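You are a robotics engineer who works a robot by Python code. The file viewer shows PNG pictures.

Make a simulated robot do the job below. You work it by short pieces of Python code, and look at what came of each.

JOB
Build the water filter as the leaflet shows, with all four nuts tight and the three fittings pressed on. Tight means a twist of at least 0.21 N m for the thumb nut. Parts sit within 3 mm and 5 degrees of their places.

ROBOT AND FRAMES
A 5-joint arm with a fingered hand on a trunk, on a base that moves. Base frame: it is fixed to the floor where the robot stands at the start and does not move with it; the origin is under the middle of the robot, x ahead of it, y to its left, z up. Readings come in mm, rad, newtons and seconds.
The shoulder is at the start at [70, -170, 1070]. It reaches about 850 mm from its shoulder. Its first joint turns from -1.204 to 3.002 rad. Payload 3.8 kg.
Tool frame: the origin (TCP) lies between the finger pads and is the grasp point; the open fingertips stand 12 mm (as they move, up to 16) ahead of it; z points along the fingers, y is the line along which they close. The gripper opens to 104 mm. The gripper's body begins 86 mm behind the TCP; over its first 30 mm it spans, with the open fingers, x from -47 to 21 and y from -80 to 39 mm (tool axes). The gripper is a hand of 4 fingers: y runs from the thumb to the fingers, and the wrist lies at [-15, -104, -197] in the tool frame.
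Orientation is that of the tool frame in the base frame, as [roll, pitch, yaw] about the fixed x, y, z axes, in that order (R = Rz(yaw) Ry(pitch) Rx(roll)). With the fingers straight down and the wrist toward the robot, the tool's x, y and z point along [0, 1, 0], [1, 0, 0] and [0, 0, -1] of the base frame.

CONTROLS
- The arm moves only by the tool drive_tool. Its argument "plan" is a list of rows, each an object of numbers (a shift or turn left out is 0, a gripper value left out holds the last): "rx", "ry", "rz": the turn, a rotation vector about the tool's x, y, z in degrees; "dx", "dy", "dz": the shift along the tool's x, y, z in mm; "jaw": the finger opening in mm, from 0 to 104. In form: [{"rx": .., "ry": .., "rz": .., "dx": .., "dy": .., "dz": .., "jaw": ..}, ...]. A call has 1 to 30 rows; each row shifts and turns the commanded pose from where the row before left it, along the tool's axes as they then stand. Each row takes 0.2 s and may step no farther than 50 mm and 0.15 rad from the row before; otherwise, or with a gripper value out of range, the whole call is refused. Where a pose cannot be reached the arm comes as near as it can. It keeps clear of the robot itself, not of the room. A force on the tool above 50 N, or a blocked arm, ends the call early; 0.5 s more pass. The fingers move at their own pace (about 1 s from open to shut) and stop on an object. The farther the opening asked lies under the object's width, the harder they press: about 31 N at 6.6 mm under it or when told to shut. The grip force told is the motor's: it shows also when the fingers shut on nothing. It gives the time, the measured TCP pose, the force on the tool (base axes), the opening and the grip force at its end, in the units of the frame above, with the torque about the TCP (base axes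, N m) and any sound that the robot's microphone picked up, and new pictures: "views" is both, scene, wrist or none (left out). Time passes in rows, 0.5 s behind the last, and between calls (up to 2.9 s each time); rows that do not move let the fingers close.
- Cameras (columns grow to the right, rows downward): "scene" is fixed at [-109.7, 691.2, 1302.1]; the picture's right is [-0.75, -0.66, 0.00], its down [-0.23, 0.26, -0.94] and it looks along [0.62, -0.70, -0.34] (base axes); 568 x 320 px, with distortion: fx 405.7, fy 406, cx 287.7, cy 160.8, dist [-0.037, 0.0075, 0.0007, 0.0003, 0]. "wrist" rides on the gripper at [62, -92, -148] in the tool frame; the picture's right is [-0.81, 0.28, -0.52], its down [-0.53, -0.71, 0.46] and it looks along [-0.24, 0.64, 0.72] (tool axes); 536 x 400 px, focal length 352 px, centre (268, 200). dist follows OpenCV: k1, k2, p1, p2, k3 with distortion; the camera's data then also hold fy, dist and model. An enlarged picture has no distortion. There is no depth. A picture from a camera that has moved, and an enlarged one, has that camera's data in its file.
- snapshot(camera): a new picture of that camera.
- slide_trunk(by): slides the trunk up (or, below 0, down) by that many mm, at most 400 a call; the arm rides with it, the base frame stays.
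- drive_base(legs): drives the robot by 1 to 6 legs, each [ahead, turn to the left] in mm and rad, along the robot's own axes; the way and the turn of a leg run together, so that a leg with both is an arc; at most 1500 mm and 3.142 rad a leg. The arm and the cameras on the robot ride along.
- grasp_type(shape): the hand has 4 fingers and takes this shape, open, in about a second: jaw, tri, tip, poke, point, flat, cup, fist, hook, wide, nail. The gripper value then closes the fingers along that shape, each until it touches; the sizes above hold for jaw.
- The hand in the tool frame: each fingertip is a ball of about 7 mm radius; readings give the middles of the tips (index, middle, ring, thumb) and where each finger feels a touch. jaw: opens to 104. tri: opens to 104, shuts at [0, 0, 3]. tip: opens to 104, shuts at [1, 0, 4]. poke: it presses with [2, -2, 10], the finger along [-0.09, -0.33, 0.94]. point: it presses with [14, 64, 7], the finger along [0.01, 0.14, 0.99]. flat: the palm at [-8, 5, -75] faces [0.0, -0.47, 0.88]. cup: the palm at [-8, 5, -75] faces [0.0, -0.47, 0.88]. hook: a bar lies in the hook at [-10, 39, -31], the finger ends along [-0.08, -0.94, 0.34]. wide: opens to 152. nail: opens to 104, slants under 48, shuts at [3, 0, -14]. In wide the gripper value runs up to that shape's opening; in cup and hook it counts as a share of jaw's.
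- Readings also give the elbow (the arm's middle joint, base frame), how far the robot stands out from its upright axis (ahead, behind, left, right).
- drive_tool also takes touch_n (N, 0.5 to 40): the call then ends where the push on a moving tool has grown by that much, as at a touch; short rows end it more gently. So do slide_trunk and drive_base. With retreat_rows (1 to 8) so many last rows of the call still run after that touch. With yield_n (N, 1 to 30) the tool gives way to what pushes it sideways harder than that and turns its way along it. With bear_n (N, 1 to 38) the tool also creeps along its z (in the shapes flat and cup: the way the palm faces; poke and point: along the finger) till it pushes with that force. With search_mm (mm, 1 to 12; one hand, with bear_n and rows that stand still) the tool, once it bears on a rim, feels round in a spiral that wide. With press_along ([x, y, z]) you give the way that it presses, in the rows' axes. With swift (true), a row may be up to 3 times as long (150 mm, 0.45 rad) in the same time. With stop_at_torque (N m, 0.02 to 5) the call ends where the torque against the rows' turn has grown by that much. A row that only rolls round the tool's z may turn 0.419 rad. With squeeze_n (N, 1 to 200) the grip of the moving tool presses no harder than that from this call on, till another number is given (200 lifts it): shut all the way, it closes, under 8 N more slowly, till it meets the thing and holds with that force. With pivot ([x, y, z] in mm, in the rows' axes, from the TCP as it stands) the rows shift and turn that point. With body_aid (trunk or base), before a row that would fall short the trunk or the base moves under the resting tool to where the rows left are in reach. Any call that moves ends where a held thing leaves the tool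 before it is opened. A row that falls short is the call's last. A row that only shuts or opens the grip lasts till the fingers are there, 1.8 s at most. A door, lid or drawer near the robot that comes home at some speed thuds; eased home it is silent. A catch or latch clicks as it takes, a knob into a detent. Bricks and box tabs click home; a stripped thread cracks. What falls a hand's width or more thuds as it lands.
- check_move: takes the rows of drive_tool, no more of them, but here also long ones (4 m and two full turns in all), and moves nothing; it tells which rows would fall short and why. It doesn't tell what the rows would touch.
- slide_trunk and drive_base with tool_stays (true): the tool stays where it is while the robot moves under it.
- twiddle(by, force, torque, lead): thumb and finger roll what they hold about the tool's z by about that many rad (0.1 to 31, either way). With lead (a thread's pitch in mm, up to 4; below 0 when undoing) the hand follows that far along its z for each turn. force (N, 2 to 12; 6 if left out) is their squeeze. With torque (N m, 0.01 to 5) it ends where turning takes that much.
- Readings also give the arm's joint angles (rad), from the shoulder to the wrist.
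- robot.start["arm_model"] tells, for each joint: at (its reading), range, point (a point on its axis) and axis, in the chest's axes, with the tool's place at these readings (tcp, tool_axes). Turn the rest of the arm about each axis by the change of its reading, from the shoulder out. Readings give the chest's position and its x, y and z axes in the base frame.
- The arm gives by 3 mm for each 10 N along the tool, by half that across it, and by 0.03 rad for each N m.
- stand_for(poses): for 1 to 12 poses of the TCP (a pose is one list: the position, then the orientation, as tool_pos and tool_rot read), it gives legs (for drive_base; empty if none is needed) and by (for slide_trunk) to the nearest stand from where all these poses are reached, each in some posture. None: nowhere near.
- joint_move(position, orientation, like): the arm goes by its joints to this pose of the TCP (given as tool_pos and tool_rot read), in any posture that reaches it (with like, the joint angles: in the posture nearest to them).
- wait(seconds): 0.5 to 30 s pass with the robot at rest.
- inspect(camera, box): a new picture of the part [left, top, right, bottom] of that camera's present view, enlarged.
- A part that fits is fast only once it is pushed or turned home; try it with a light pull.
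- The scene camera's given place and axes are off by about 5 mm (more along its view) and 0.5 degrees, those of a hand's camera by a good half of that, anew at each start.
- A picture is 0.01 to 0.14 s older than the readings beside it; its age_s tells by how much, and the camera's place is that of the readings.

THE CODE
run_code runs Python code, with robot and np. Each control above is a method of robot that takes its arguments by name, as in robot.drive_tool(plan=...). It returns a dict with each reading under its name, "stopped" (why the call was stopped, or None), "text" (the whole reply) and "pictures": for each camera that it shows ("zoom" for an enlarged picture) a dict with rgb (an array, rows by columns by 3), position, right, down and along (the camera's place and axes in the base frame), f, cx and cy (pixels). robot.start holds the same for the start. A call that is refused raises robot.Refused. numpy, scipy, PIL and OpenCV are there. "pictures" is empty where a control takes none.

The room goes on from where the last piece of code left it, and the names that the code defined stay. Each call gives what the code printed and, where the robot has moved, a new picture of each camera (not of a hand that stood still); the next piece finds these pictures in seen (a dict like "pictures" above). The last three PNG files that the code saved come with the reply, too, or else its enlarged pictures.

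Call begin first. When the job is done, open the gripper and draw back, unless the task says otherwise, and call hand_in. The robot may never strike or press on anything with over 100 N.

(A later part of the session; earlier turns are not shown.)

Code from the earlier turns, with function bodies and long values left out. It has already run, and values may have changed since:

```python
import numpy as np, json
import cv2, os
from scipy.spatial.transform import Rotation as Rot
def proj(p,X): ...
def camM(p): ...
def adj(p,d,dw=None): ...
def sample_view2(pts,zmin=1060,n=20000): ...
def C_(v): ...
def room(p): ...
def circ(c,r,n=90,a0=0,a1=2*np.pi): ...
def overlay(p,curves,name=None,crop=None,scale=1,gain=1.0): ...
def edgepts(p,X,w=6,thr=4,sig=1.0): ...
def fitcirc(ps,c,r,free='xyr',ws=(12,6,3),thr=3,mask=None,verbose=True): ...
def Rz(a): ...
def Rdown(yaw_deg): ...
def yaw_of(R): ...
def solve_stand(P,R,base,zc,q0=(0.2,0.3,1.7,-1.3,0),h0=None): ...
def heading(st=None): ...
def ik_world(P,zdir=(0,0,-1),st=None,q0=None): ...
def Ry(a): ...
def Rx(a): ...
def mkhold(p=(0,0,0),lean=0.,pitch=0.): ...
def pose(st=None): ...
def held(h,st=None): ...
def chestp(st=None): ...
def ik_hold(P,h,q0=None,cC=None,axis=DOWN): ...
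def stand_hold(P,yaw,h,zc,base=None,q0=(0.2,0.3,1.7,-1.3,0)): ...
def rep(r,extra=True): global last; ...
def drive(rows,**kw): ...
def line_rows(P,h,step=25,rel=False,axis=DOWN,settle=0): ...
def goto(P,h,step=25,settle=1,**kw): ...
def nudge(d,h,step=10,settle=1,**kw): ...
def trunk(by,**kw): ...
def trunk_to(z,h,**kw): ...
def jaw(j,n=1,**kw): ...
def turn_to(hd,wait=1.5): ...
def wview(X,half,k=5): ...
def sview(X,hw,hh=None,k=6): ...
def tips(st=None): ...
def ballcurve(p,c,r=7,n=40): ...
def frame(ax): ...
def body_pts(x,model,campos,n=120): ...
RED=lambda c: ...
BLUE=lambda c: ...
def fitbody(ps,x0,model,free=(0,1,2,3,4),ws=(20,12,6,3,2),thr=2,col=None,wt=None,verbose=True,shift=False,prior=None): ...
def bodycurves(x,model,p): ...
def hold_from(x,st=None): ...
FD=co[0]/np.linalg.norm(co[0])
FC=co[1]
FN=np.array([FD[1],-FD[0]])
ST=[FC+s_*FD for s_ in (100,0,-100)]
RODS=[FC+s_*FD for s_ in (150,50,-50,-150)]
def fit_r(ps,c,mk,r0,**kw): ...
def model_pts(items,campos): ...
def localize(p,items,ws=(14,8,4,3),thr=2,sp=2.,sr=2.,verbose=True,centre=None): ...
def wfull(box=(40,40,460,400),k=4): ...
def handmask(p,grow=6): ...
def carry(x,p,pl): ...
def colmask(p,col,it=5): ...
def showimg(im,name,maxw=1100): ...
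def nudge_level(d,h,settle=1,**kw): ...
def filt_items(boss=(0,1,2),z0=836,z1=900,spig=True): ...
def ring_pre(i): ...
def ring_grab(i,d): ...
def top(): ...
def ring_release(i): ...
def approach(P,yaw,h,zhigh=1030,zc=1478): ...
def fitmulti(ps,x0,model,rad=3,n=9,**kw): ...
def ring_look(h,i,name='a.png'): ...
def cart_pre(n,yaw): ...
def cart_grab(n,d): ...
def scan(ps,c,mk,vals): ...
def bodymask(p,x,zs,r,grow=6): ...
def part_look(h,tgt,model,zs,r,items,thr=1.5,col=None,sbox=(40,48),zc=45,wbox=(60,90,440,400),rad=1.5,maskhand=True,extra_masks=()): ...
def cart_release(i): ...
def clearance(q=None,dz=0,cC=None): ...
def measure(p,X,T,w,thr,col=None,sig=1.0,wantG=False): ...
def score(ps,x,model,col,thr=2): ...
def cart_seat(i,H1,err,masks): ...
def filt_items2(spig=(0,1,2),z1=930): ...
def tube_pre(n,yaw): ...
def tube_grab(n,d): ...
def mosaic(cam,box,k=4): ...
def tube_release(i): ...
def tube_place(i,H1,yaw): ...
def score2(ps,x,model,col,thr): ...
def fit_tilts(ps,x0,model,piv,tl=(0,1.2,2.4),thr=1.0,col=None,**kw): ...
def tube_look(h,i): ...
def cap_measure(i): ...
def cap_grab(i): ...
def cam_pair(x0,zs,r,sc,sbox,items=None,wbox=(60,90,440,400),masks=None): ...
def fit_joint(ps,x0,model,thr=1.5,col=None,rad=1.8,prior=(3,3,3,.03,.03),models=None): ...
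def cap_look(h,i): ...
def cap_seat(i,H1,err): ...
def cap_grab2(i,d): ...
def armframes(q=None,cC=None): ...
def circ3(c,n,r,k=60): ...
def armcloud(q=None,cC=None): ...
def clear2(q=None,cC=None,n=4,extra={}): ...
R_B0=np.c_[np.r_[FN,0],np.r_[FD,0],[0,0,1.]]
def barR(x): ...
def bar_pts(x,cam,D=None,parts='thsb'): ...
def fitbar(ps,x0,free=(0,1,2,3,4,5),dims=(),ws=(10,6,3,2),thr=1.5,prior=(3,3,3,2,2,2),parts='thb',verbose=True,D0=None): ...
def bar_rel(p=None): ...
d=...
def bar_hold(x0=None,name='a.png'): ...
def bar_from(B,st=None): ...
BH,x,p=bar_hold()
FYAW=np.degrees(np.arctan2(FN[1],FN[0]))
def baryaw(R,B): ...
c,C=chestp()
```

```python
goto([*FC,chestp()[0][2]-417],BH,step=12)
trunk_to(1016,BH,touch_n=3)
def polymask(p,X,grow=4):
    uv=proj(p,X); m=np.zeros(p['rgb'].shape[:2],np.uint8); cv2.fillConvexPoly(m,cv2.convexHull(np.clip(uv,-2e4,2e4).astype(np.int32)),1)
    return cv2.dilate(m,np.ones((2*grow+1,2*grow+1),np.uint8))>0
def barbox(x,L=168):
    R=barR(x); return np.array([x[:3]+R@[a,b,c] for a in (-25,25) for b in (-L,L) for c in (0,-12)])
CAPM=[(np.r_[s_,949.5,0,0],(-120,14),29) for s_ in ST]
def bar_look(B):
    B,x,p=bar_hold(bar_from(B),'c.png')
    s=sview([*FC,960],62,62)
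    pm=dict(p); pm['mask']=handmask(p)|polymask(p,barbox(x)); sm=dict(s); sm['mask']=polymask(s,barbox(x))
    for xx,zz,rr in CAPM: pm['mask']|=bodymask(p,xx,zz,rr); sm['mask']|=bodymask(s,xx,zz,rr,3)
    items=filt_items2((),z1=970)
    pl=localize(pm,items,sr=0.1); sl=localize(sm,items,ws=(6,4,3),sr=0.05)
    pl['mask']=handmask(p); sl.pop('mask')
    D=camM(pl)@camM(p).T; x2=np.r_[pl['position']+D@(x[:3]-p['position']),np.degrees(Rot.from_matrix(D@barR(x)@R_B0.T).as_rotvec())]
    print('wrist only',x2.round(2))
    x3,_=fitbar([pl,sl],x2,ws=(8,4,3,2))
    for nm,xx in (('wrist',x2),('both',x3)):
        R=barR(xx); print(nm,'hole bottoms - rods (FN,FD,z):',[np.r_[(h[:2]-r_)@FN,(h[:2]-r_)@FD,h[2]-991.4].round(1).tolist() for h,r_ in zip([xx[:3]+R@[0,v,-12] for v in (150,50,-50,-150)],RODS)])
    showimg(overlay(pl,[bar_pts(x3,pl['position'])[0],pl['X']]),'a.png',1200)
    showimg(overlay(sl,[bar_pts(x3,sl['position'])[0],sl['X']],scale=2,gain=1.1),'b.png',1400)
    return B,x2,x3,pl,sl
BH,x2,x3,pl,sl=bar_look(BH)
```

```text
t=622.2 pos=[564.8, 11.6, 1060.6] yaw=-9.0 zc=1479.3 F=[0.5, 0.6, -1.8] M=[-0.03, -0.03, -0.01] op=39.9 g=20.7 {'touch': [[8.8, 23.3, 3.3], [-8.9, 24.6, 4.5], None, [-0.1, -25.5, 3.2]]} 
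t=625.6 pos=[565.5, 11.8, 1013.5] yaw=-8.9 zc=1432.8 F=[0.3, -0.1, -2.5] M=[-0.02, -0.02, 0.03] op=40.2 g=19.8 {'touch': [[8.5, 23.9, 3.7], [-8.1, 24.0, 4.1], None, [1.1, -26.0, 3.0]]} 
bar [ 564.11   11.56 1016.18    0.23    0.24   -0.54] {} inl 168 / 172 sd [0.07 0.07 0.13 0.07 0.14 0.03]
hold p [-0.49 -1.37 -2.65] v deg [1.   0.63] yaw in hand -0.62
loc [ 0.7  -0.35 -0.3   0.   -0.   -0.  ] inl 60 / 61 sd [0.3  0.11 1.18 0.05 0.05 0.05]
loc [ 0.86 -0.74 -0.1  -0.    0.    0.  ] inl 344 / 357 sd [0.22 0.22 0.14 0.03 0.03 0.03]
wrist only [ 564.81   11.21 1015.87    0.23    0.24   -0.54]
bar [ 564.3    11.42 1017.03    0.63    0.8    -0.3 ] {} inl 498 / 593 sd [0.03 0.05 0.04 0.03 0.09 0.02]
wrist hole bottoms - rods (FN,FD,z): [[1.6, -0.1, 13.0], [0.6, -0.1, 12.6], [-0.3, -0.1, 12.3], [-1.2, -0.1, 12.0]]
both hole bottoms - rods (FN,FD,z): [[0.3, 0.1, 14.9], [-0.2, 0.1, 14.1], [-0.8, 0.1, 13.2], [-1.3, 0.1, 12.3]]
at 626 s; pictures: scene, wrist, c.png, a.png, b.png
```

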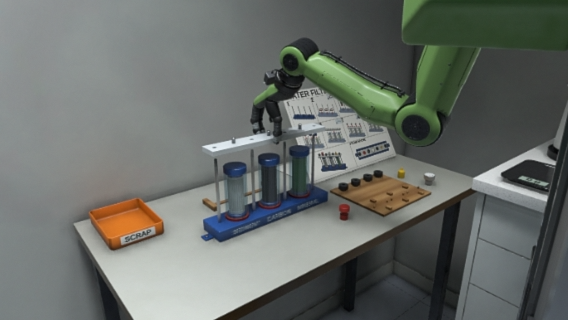

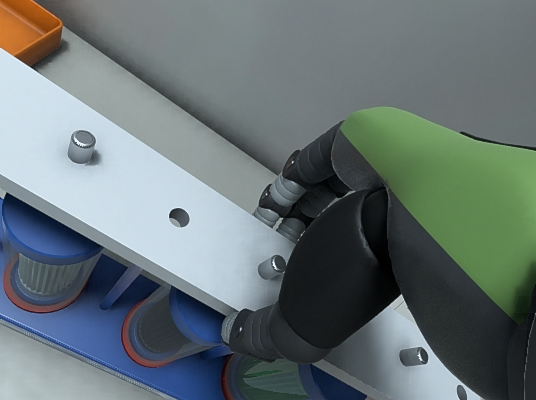

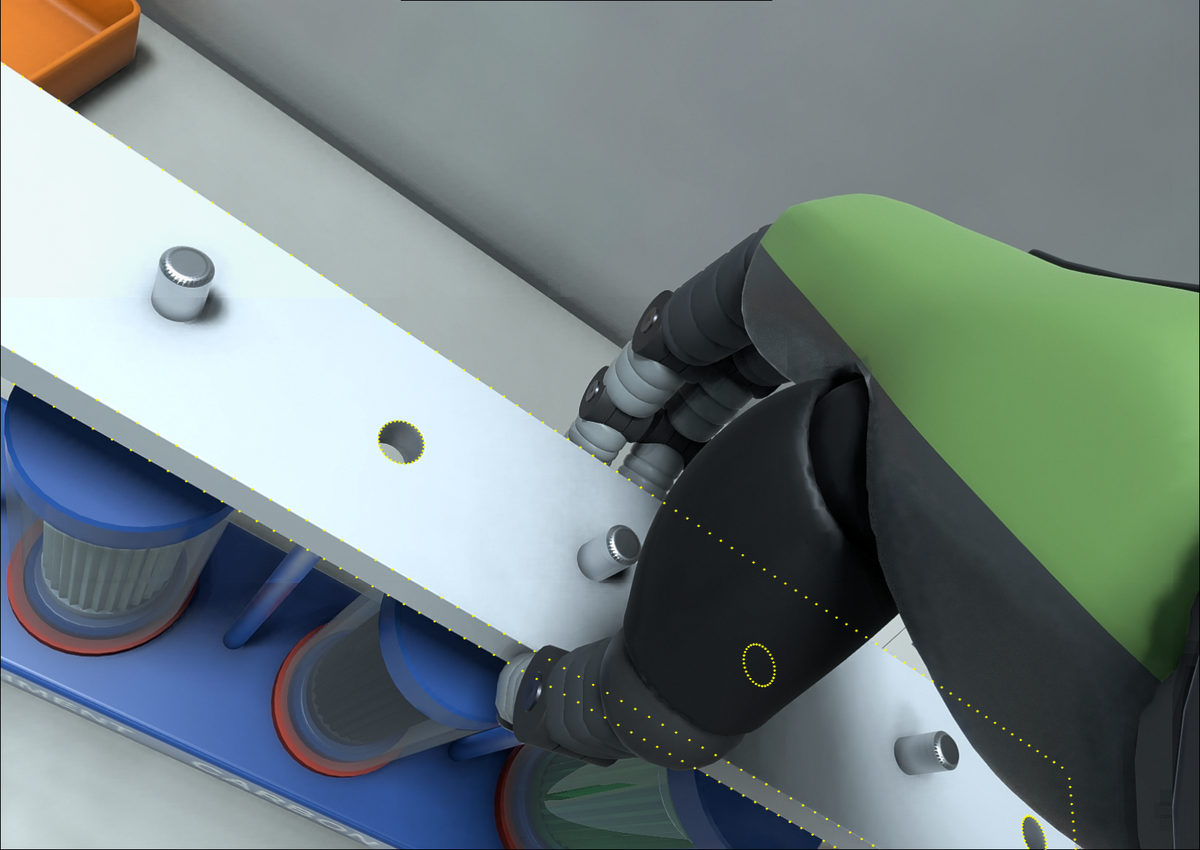

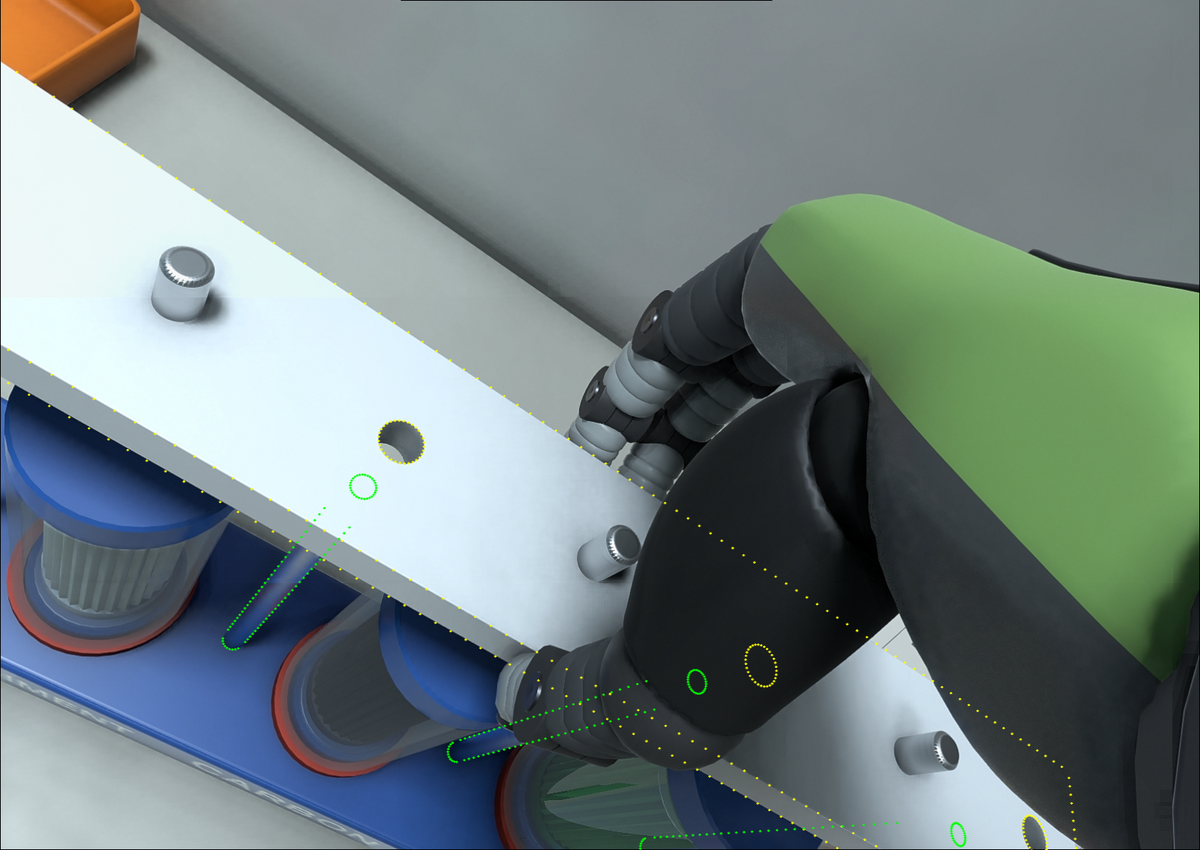

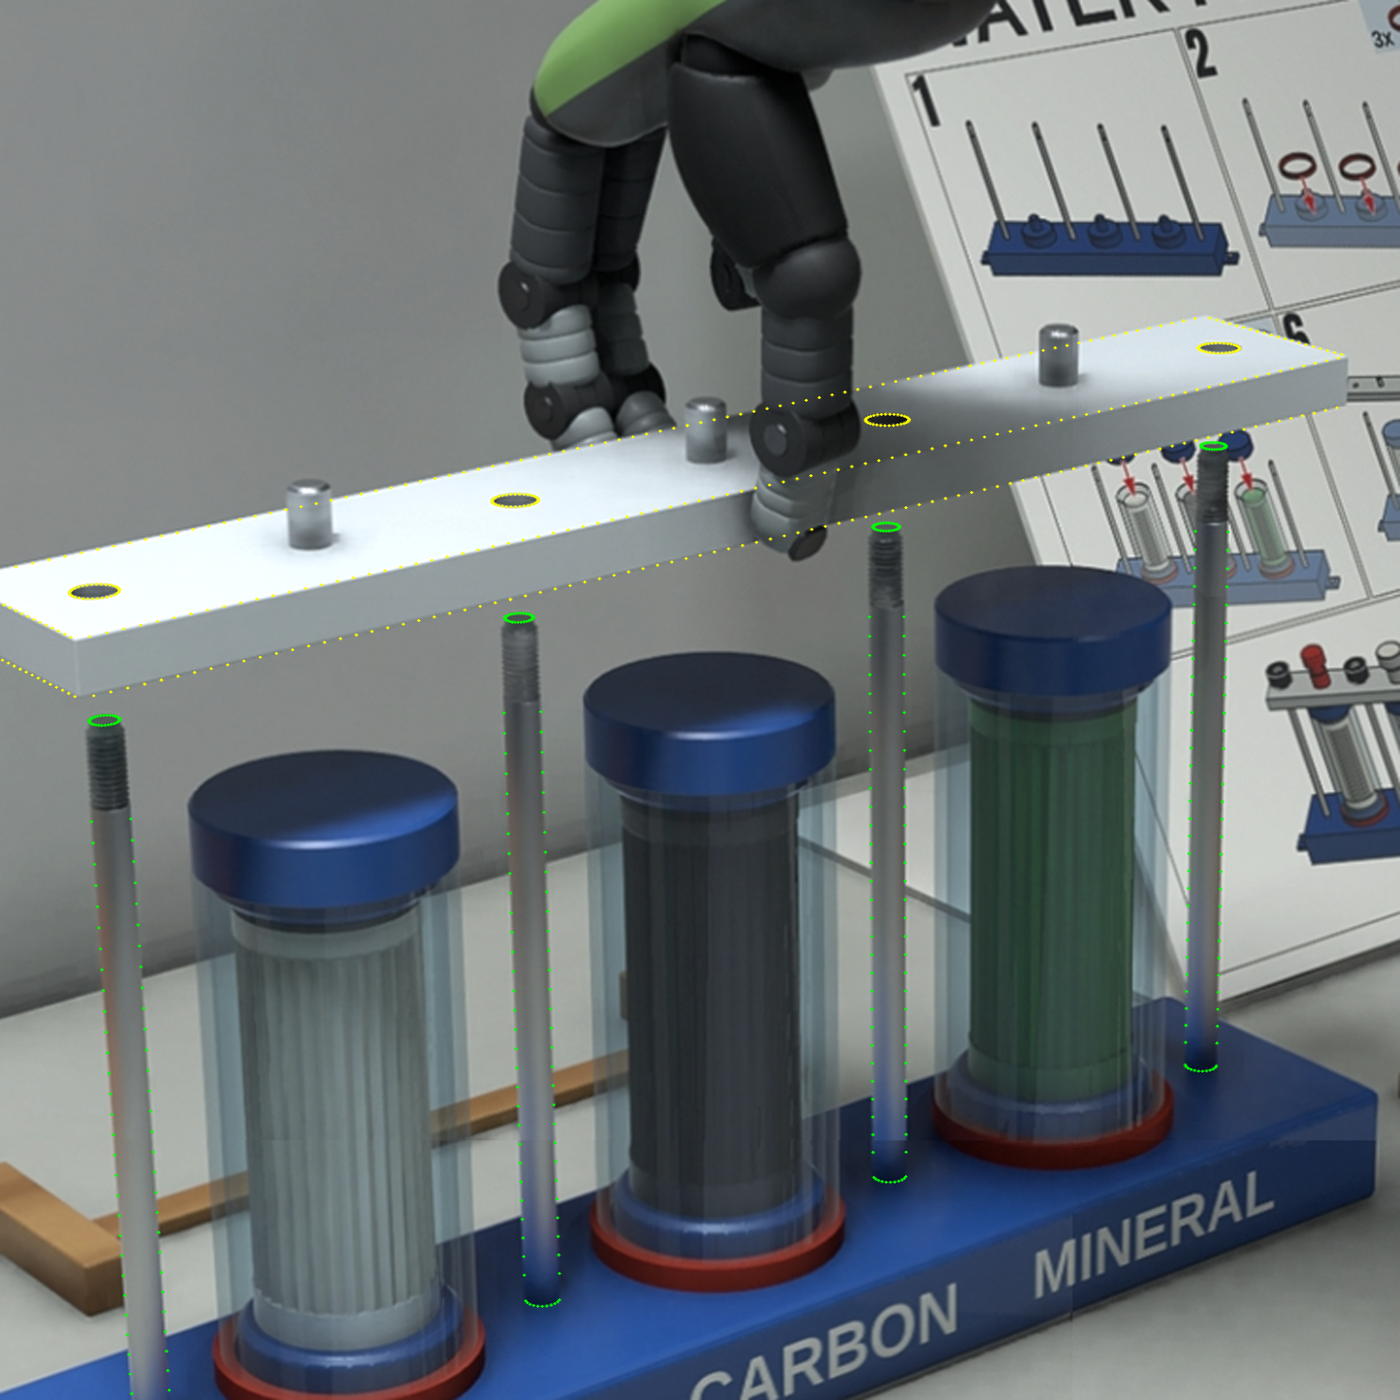

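```python
nudge([*(0.3*FN),-8.5],BH,step=3,touch_n=3)
BH,x2,x3,pl,sl=bar_look(BH)
```

```text
t=626.8 pos=[566.0, 10.8, 1005.4] yaw=-8.5 zc=1432.8 F=[0.0, 0.2, -2.5] M=[0.01, 0.03, -0.01] op=39.8 g=19.7 {'touch': [[9.5, 24.4, 4.0], [-9.1, 24.5, 4.4], None, [1.1, -25.8, 3.1]]} 
bar [ 564.44   10.52 1008.12   -0.15    0.18   -0.21] {} inl 166 / 172 sd [0.07 0.06 0.13 0.07 0.15 0.03]
hold p [-0.55 -1.54 -2.69] v deg [0.75 0.74] yaw in hand -0.7
loc [ 0.56  0.98 -0.47  0.   -0.    0.  ] inl 55 / 57 sd [0.38 0.13 1.52 0.05 0.05 0.05]
loc [ 0.93 -0.79 -0.19 -0.    0.    0.  ] inl 272 / 276 sd [0.24 0.24 0.2  0.03 0.03 0.03]
wrist only [ 565.     11.51 1007.65   -0.15    0.18   -0.21]
bar [ 564.63   11.65 1008.46    0.18    0.66   -0.05] {} inl 507 / 590 sd [0.03 0.05 0.04 0.02 0.08 0.02]
wrist hole bottoms - rods (FN,FD,z): [[0.9, 0.1, 3.8], [0.5, 0.1, 4.1], [0.2, 0.1, 4.4], [-0.2, 0.1, 4.7]]
both hole bottoms - rods (FN,FD,z): [[-0.0, 0.3, 5.2], [-0.1, 0.3, 5.1], [-0.2, 0.3, 5.0], [-0.3, 0.3, 4.9]]
at 627 s; pictures: scene, wrist, c.png, a.png, b.png
```

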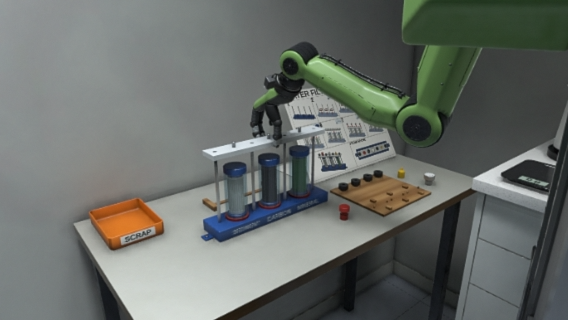

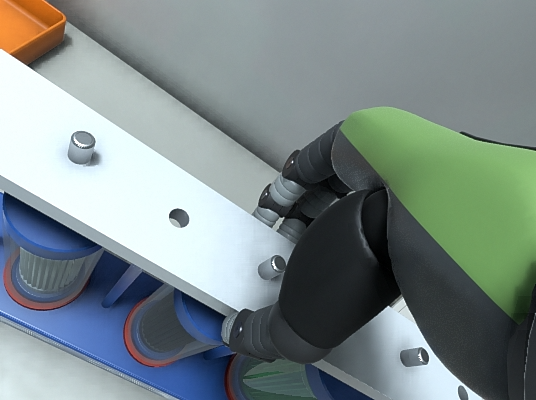

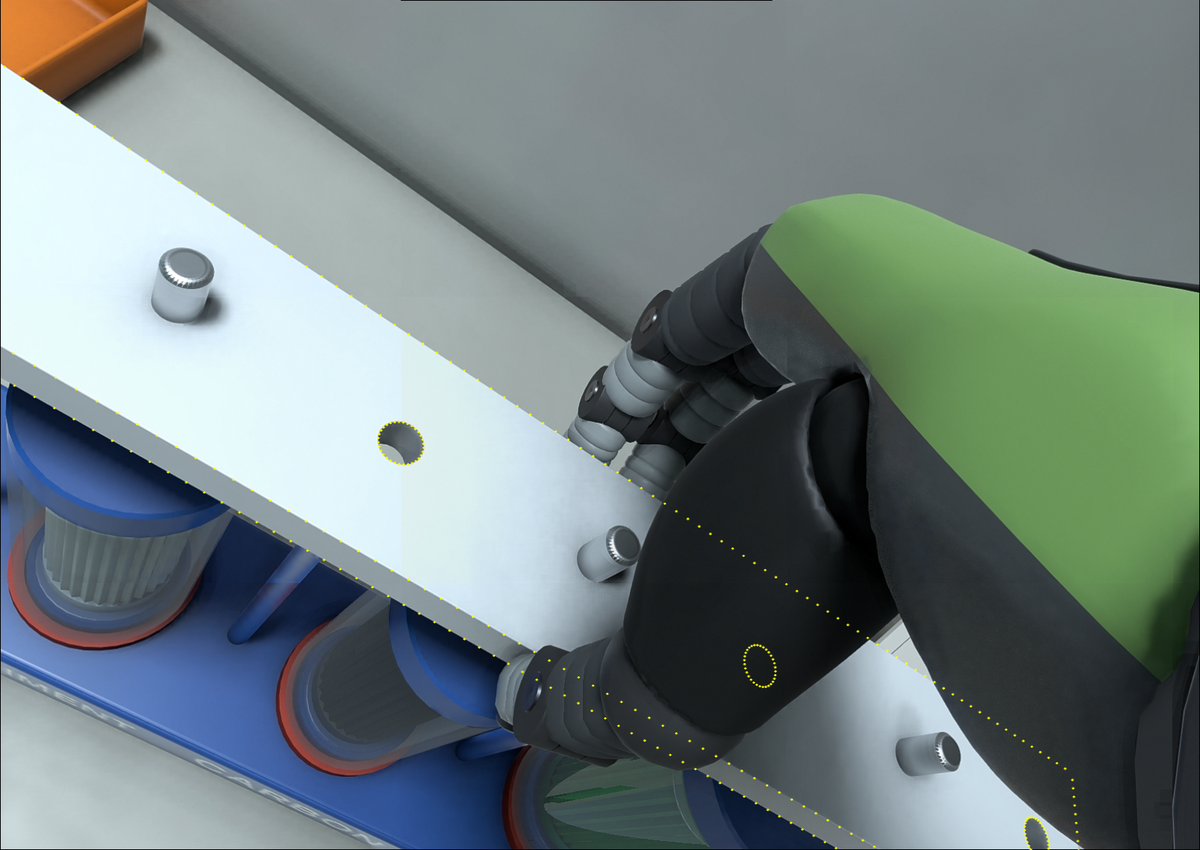

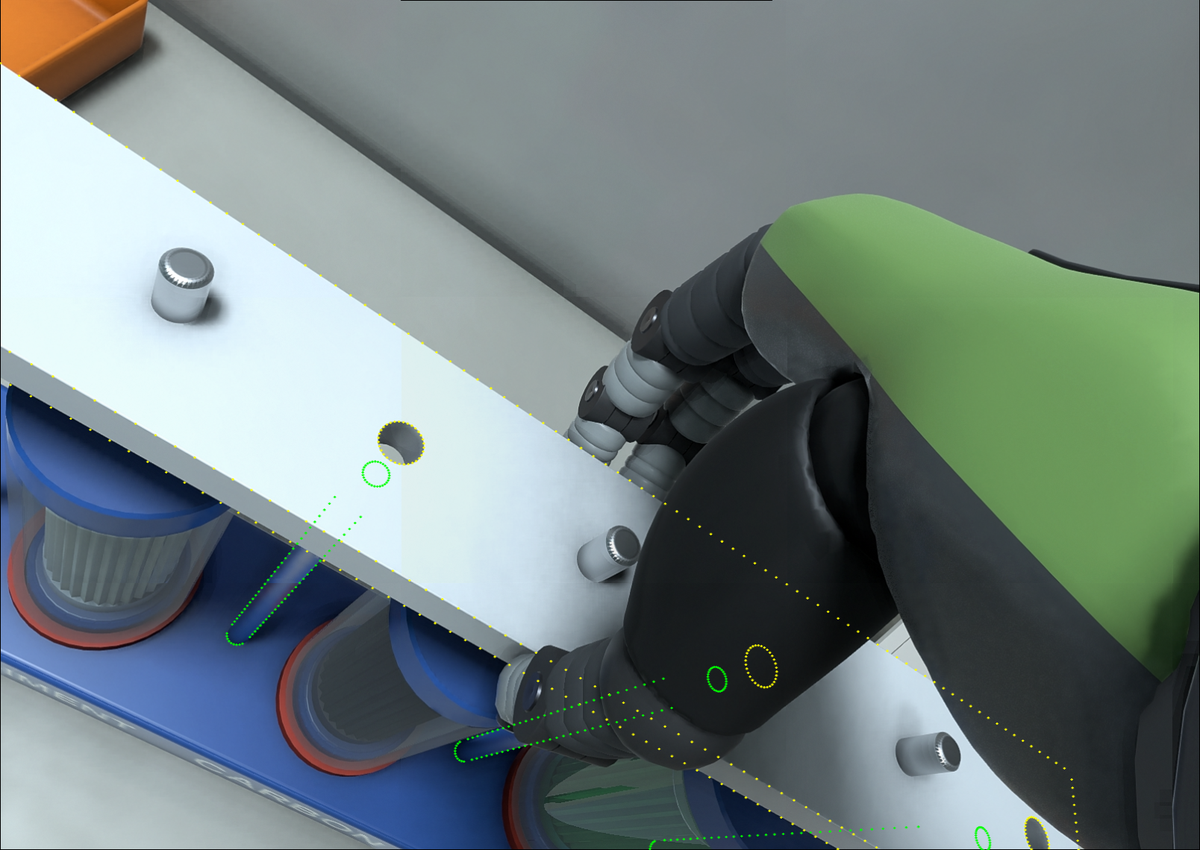

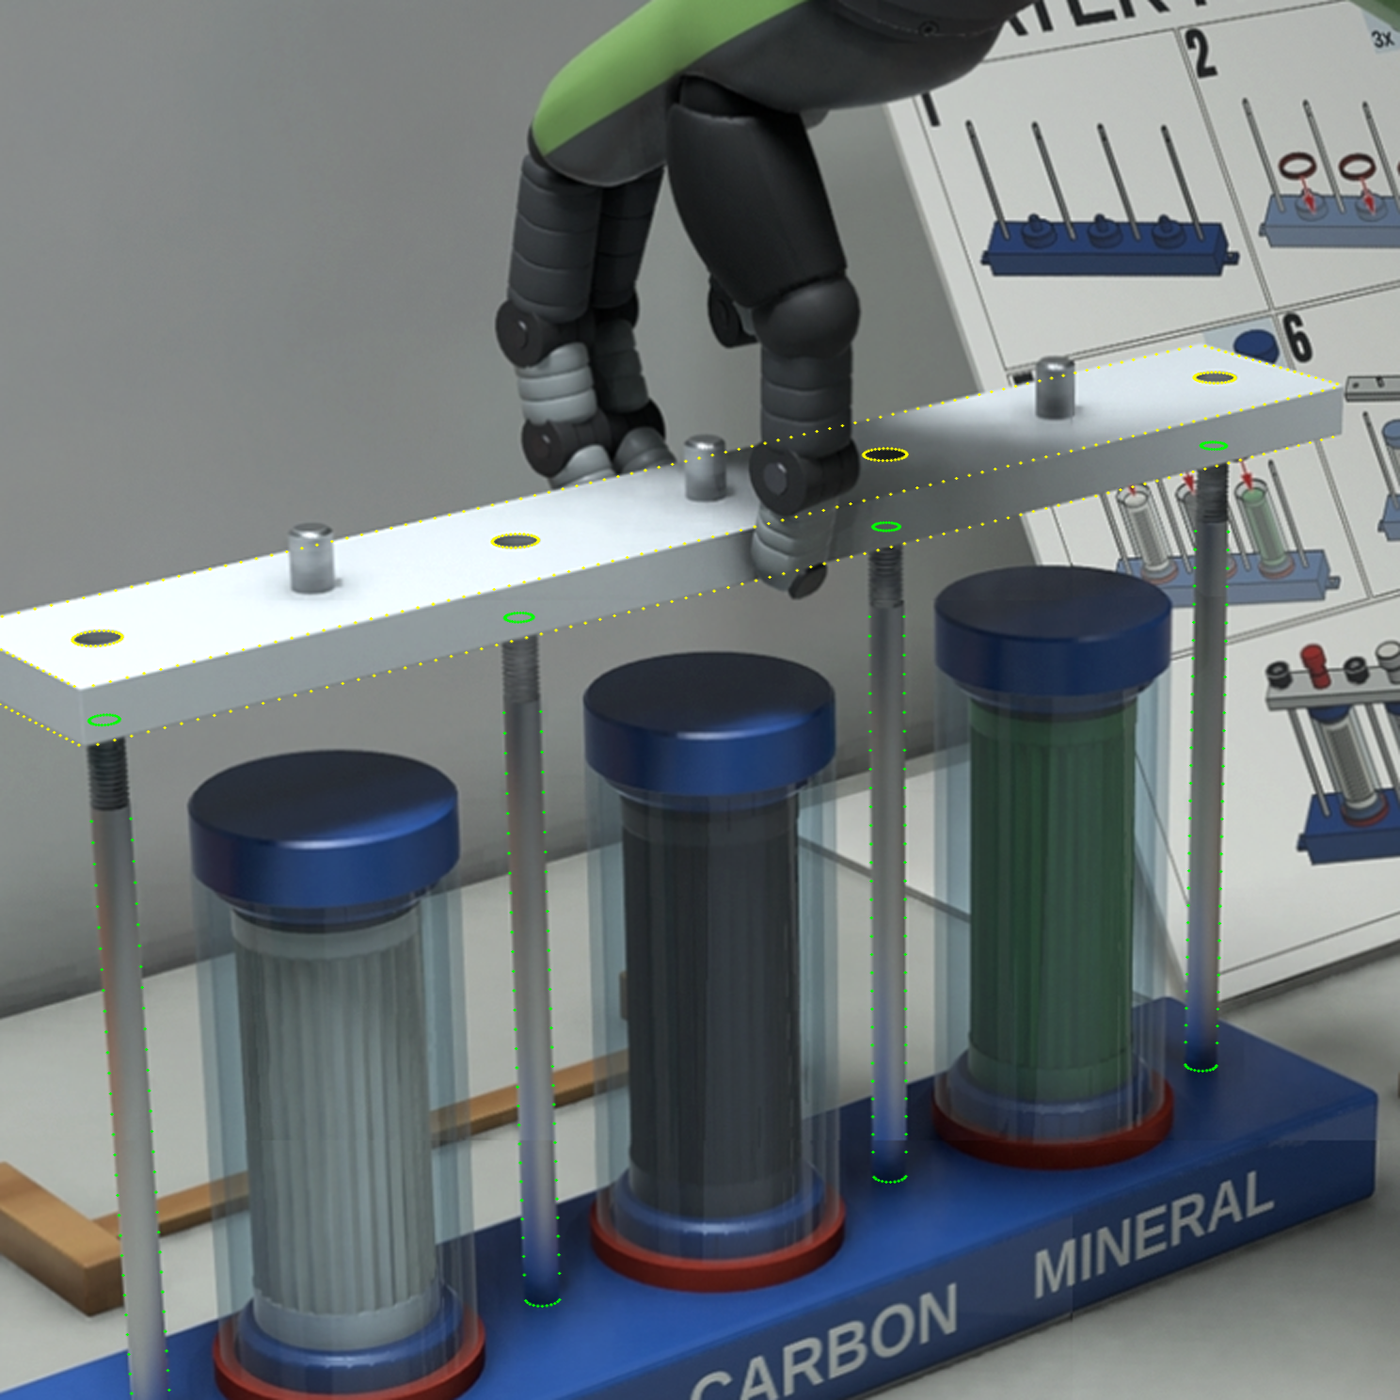

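```python
r=trunk(-14,touch_n=2.5)
BH,x,p=bar_hold(None,'a.png')
s=sview([*FC,985],70,32); showimg(overlay(s,[],gain=1.1),'b.png',1400)
```

```text
t=628.4 pos=[565.8, 12.1, 991.6] yaw=-8.5 zc=1418.8 F=[0.9, -0.3, -2.7] M=[-0.02, -0.01, -0.02] op=39.8 g=19.9 {'touch': [[9.3, 24.1, 4.5], [-8.8, 24.2, 4.2], None, [-0.3, -26.3, 3.3]]} 
bar [564.26  11.74 994.35  -0.15   0.24  -0.05] {} inl 164 / 170 sd [0.06 0.06 0.13 0.07 0.14 0.03]
hold p [-0.62 -1.51 -2.72] v deg [0.62 0.68] yaw in hand -0.53
at 628 s; pictures: scene, wrist, a.png, b.png
```

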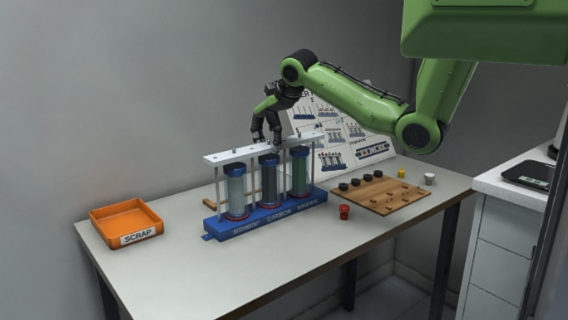

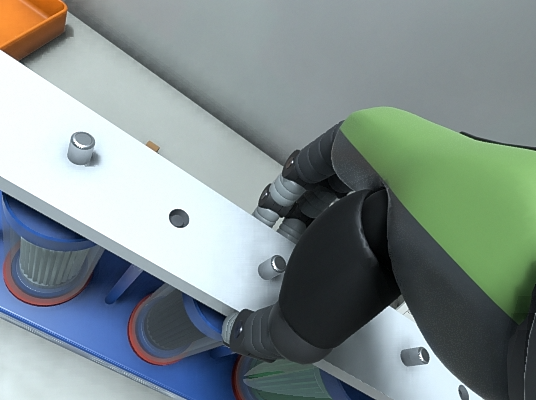

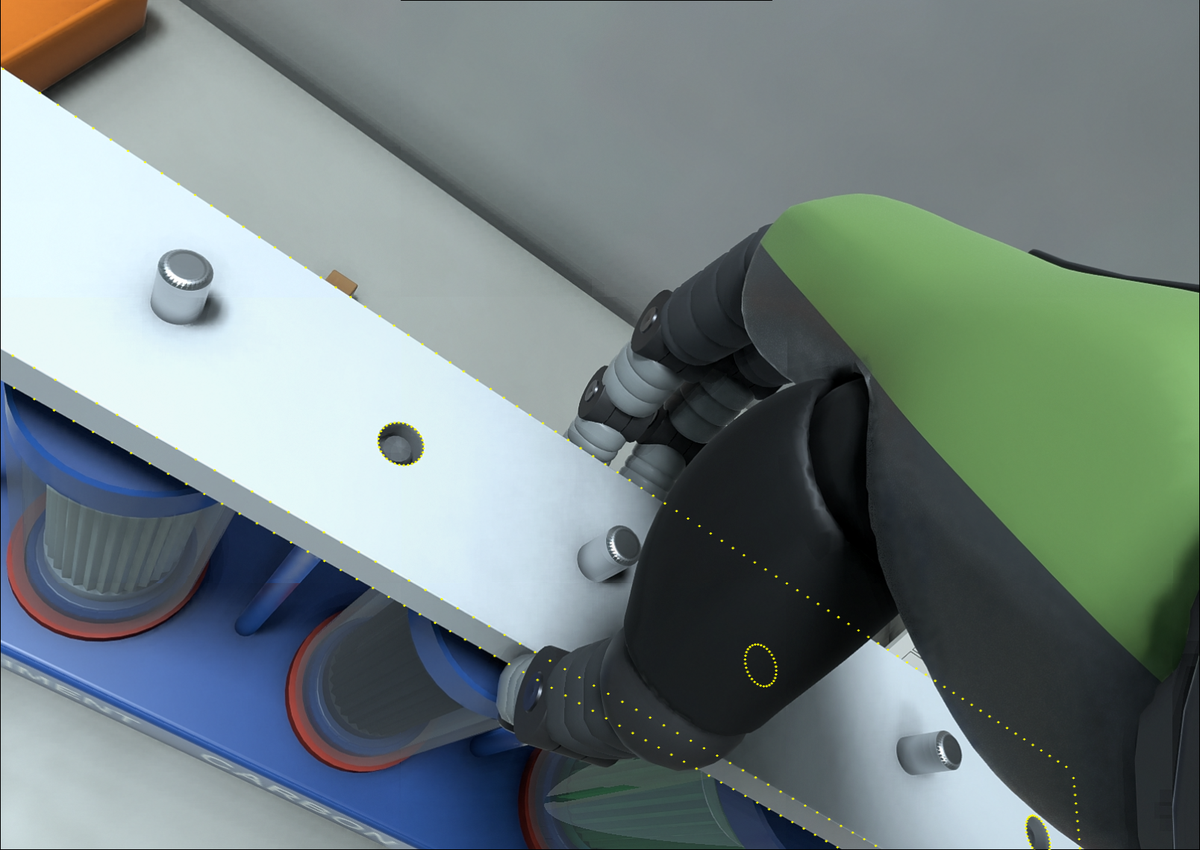

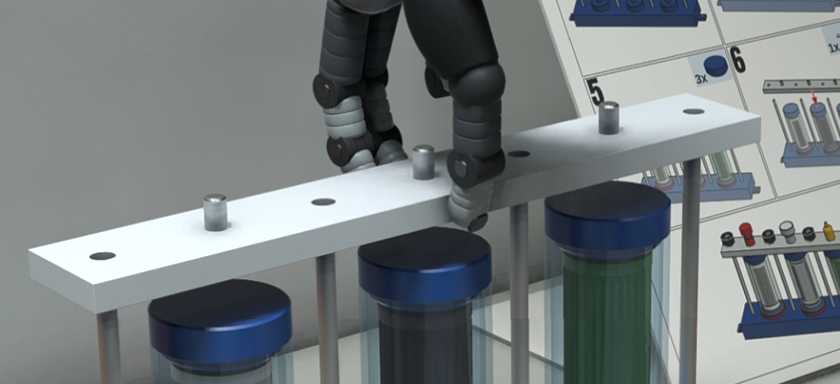

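```python
r=trunk(-23,touch_n=3.5)
rep(robot.wait(seconds=1))
BH,x,p=bar_hold(None,'a.png')
s=sview([*FC,975],70,32); showimg(overlay(s,[],gain=1.1),'b.png',1400)
```

```text
t=630.3 pos=[566.0, 11.5, 974.9] yaw=-8.6 zc=1403.5 F=[0.0, 1.1, -1.9] M=[-0.02, 0.0, -0.01] op=40.0 g=19.9 {'touch': [[9.0, 23.8, 3.7], [-8.8, 24.0, 3.5], None, [0.4, -25.9, 3.2]]} STOP: the force on the tool changed by as much as was asked; the commanded pose is now the measured one
t=631.3 pos=[565.8, 11.8, 974.9] yaw=-8.6 zc=1403.4 F=[0.0, -0.4, -1.2] M=[-0.01, -0.01, -0.05] op=40.0 g=20.0 {'mean force': [0.29, -0.27, -1.64], 'touch': [[8.9, 23.7, 3.8], [-9.3, 24.9, 4.0], None, [0.8, -25.7, 3.2]]} 
bar [564.21  11.27 977.63  -1.14   0.15   0.16] {} inl 151 / 156 sd [0.06 0.08 0.13 0.07 0.14 0.03]
hold p [-0.81 -1.53 -2.69] v deg [-0.23  0.91] yaw in hand -0.21
at 631 s; pictures: scene, wrist, a.png, b.png
```

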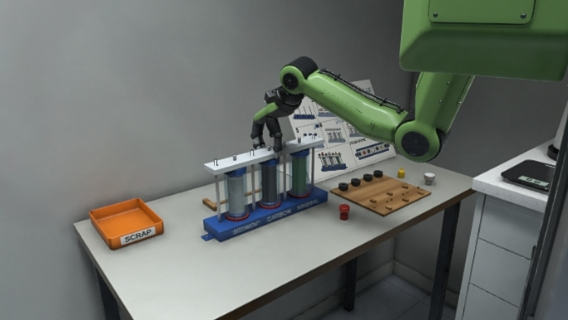

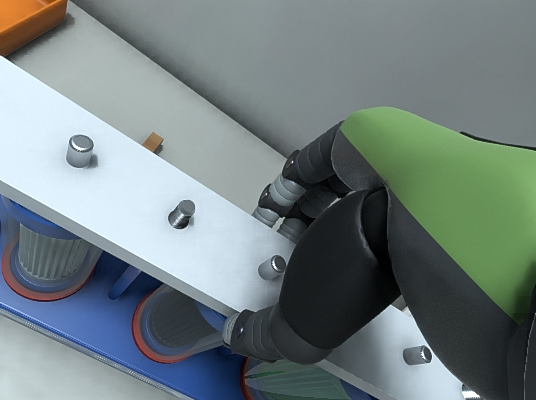

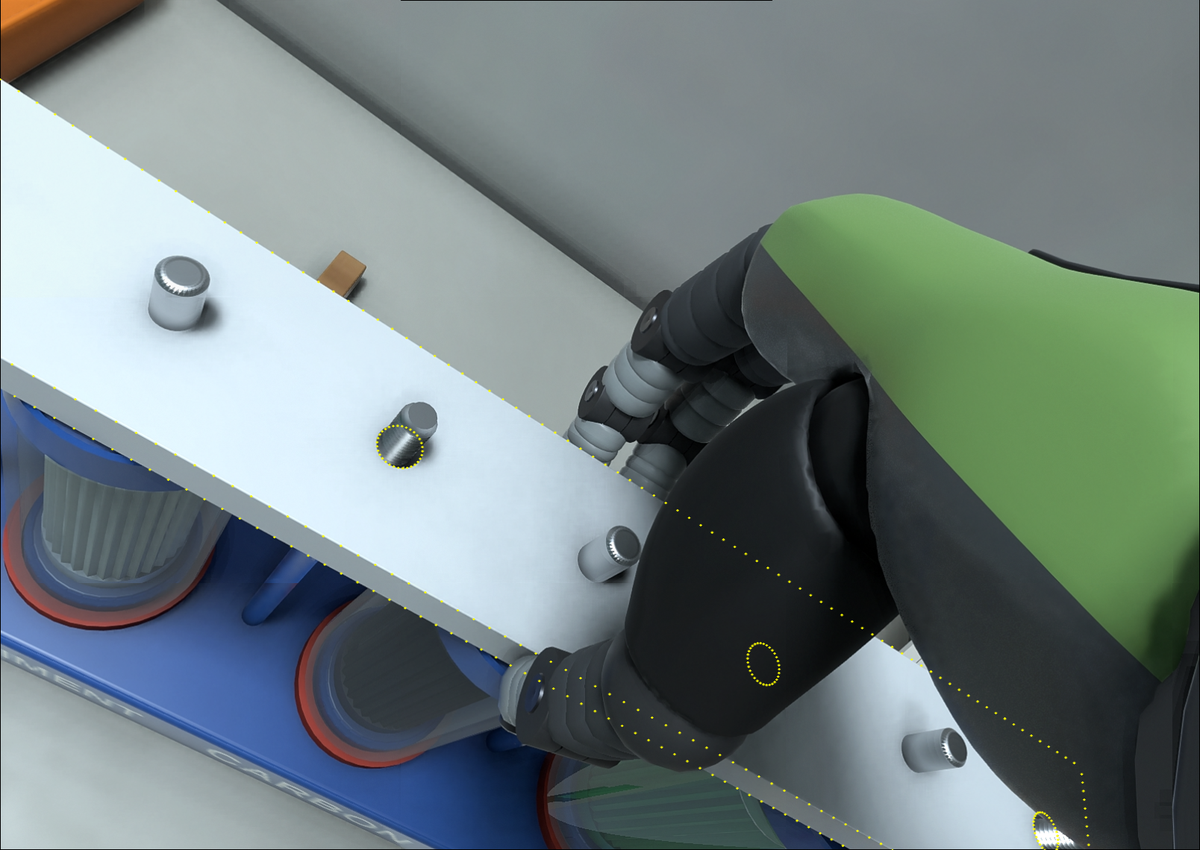

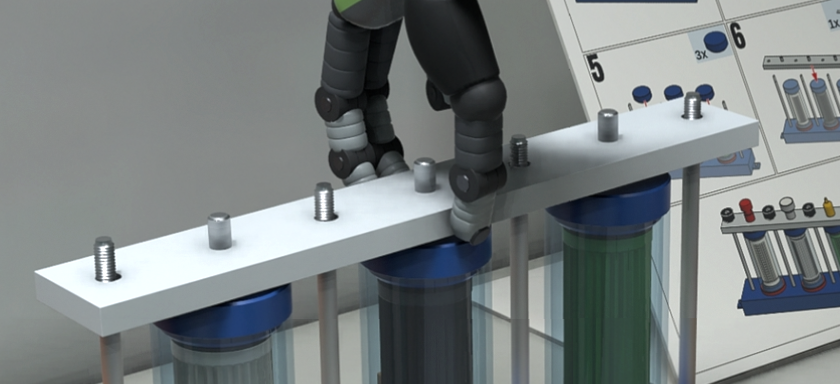

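```python
r=trunk(-3.5,touch_n=5)
rep(robot.wait(seconds=1))
BH,x,p=bar_hold(None,'a.png')
s=sview([*FC,975],70,32); showimg(overlay(s,[],gain=1.1),'b.png',1400)
```

```text
t=632.5 pos=[565.9, 11.6, 974.4] yaw=-8.5 zc=1400.2 F=[0.7, 0.8, 0.2] M=[-0.02, -0.08, 0.02] op=40.2 g=20.1 {'touch': [[9.2, 24.3, 3.7], [-9.3, 24.1, 5.2], None, [-0.2, -27.1, 2.1]]} STOP: the force on the tool changed by as much as was asked; the commanded pose is now the measured one
t=633.5 pos=[565.9, 11.4, 974.4] yaw=-8.5 zc=1400.2 F=[-0.4, -0.4, -0.8] M=[-0.05, -0.06, -0.04] op=40.2 g=19.5 {'mean force': [0.03, -0.23, -0.01], 'touch': [[9.3, 23.5, 4.3], [-7.7, 23.2, 5.3], None, [1.2, -26.8, 3.1]]} 
bar [564.2   11.46 977.1   -1.41  -0.42  -0.23] {} inl 153 / 161 sd [0.06 0.09 0.13 0.07 0.14 0.03]
hold p [-0.24 -1.71 -2.68] v deg [-0.47  1.06] yaw in hand -0.67
at 633 s; pictures: scene, wrist, a.png, b.png
```

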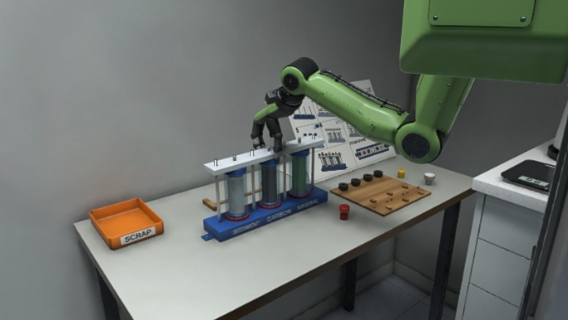

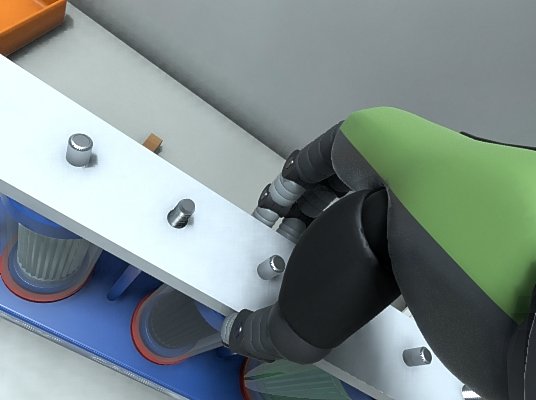

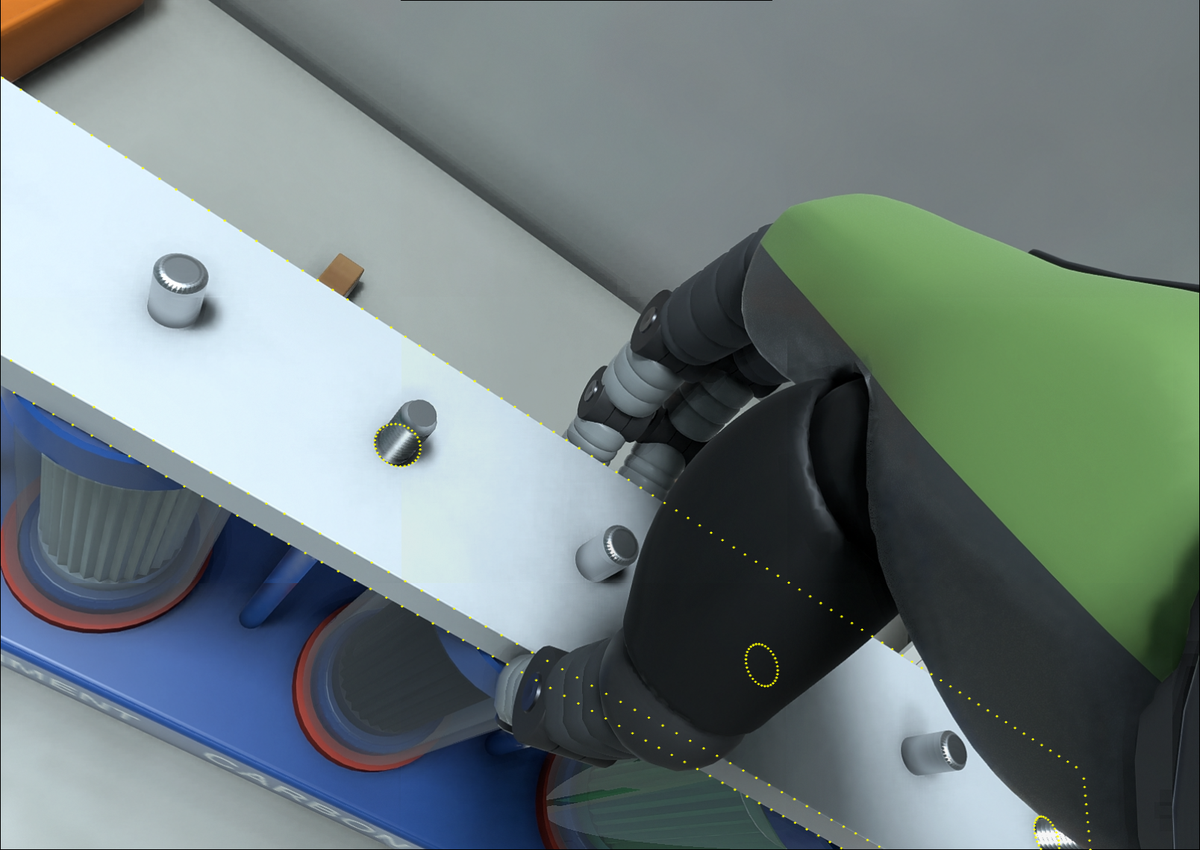

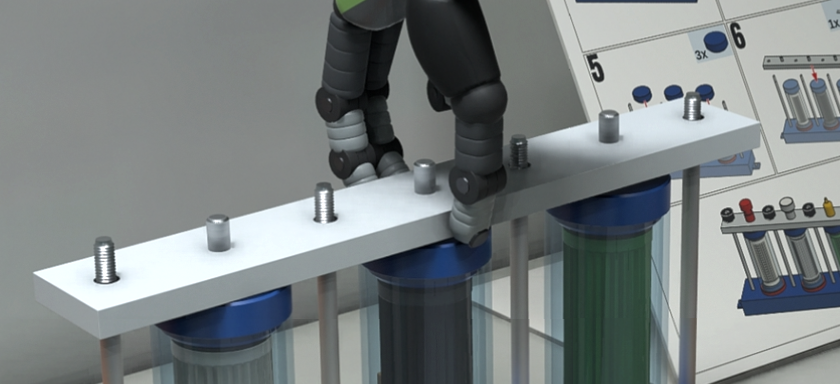

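```python
jaw(52,n=2); jaw(70,n=2)
trunk(35,touch_n=4)
def bar_seen(x0):
    p=wfull((0,20,536,400),3); s=sview([*FC,940],72,62)
    pm=dict(p); pm['mask']=handmask(p)|polymask(p,barbox(x0)); sm=dict(s); sm['mask']=polymask(s,barbox(x0))
    for xx,zz,rr in CAPM: pm['mask']|=bodymask(p,xx,zz,rr); sm['mask']|=bodymask(s,xx,zz,rr,3)
    items=filt_items2((),z1=955)
    sl=localize(sm,items,ws=(6,4,3),sr=0.05); sl.pop('mask')
    xs,_=fitbar([sl],x0,ws=(8,4,3,2),parts='tb',prior=(.5,.5,3,2,2,.3))
    p['mask']=handmask(p); xw,_=fitbar([p],x0,ws=(12,8,4,3,2),parts='tb')
    showimg(overlay(p,[bar_pts(xw,p['position'])[0]]),'a.png',1200)
    showimg(overlay(sl,[bar_pts(xs,sl['position'])[0],sl['X']],scale=2,gain=1.1),'b.png',1400)
    return xs,xw
xs,xw=bar_seen(np.r_[FC,974.8,0,0,0])
```

```text
t=635.0 pos=[566.3, 11.3, 973.4] yaw=-8.5 zc=1400.2 F=[-0.6, 0.2, -0.6] M=[0.03, 0.0, 0.02] op=53.2 g=0.0 {'mean force': [-0.2, -0.06, 0.29], 'touch': [None, None, None, [-0.1, -27.9, 3.7]]} 
t=635.9 pos=[566.3, 11.3, 973.4] yaw=-8.5 zc=1400.2 F=[-0.3, -0.2, 0.4] M=[-0.02, 0.02, -0.04] op=71.7 g=0.1 {'mean force': [-0.29, 0.07, 0.01]} 
t=638.7 pos=[567.0, 12.7, 1009.8] yaw=-8.5 zc=1432.7 F=[0.1, -0.4, -0.2] M=[0.01, 0.01, -0.01] op=71.6 g=0.0  
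loc [ 0.65 -0.54  0.08 -0.    0.    0.  ] inl 369 / 386 sd [0.23 0.22 0.14 0.03 0.03 0.03]
bar [564.68  10.09 974.45   0.03   0.01  -0.09] {} inl 319 / 328 sd [0.29 0.34 0.15 0.04 0.09 0.1 ]
bar [564.24  10.73 975.11  -0.05  -0.23  -0.01] {} inl 135 / 135 sd [0.07 0.82 0.27 0.15 0.18 0.08]
at 639 s; pictures: scene, wrist, a.png, b.png
```

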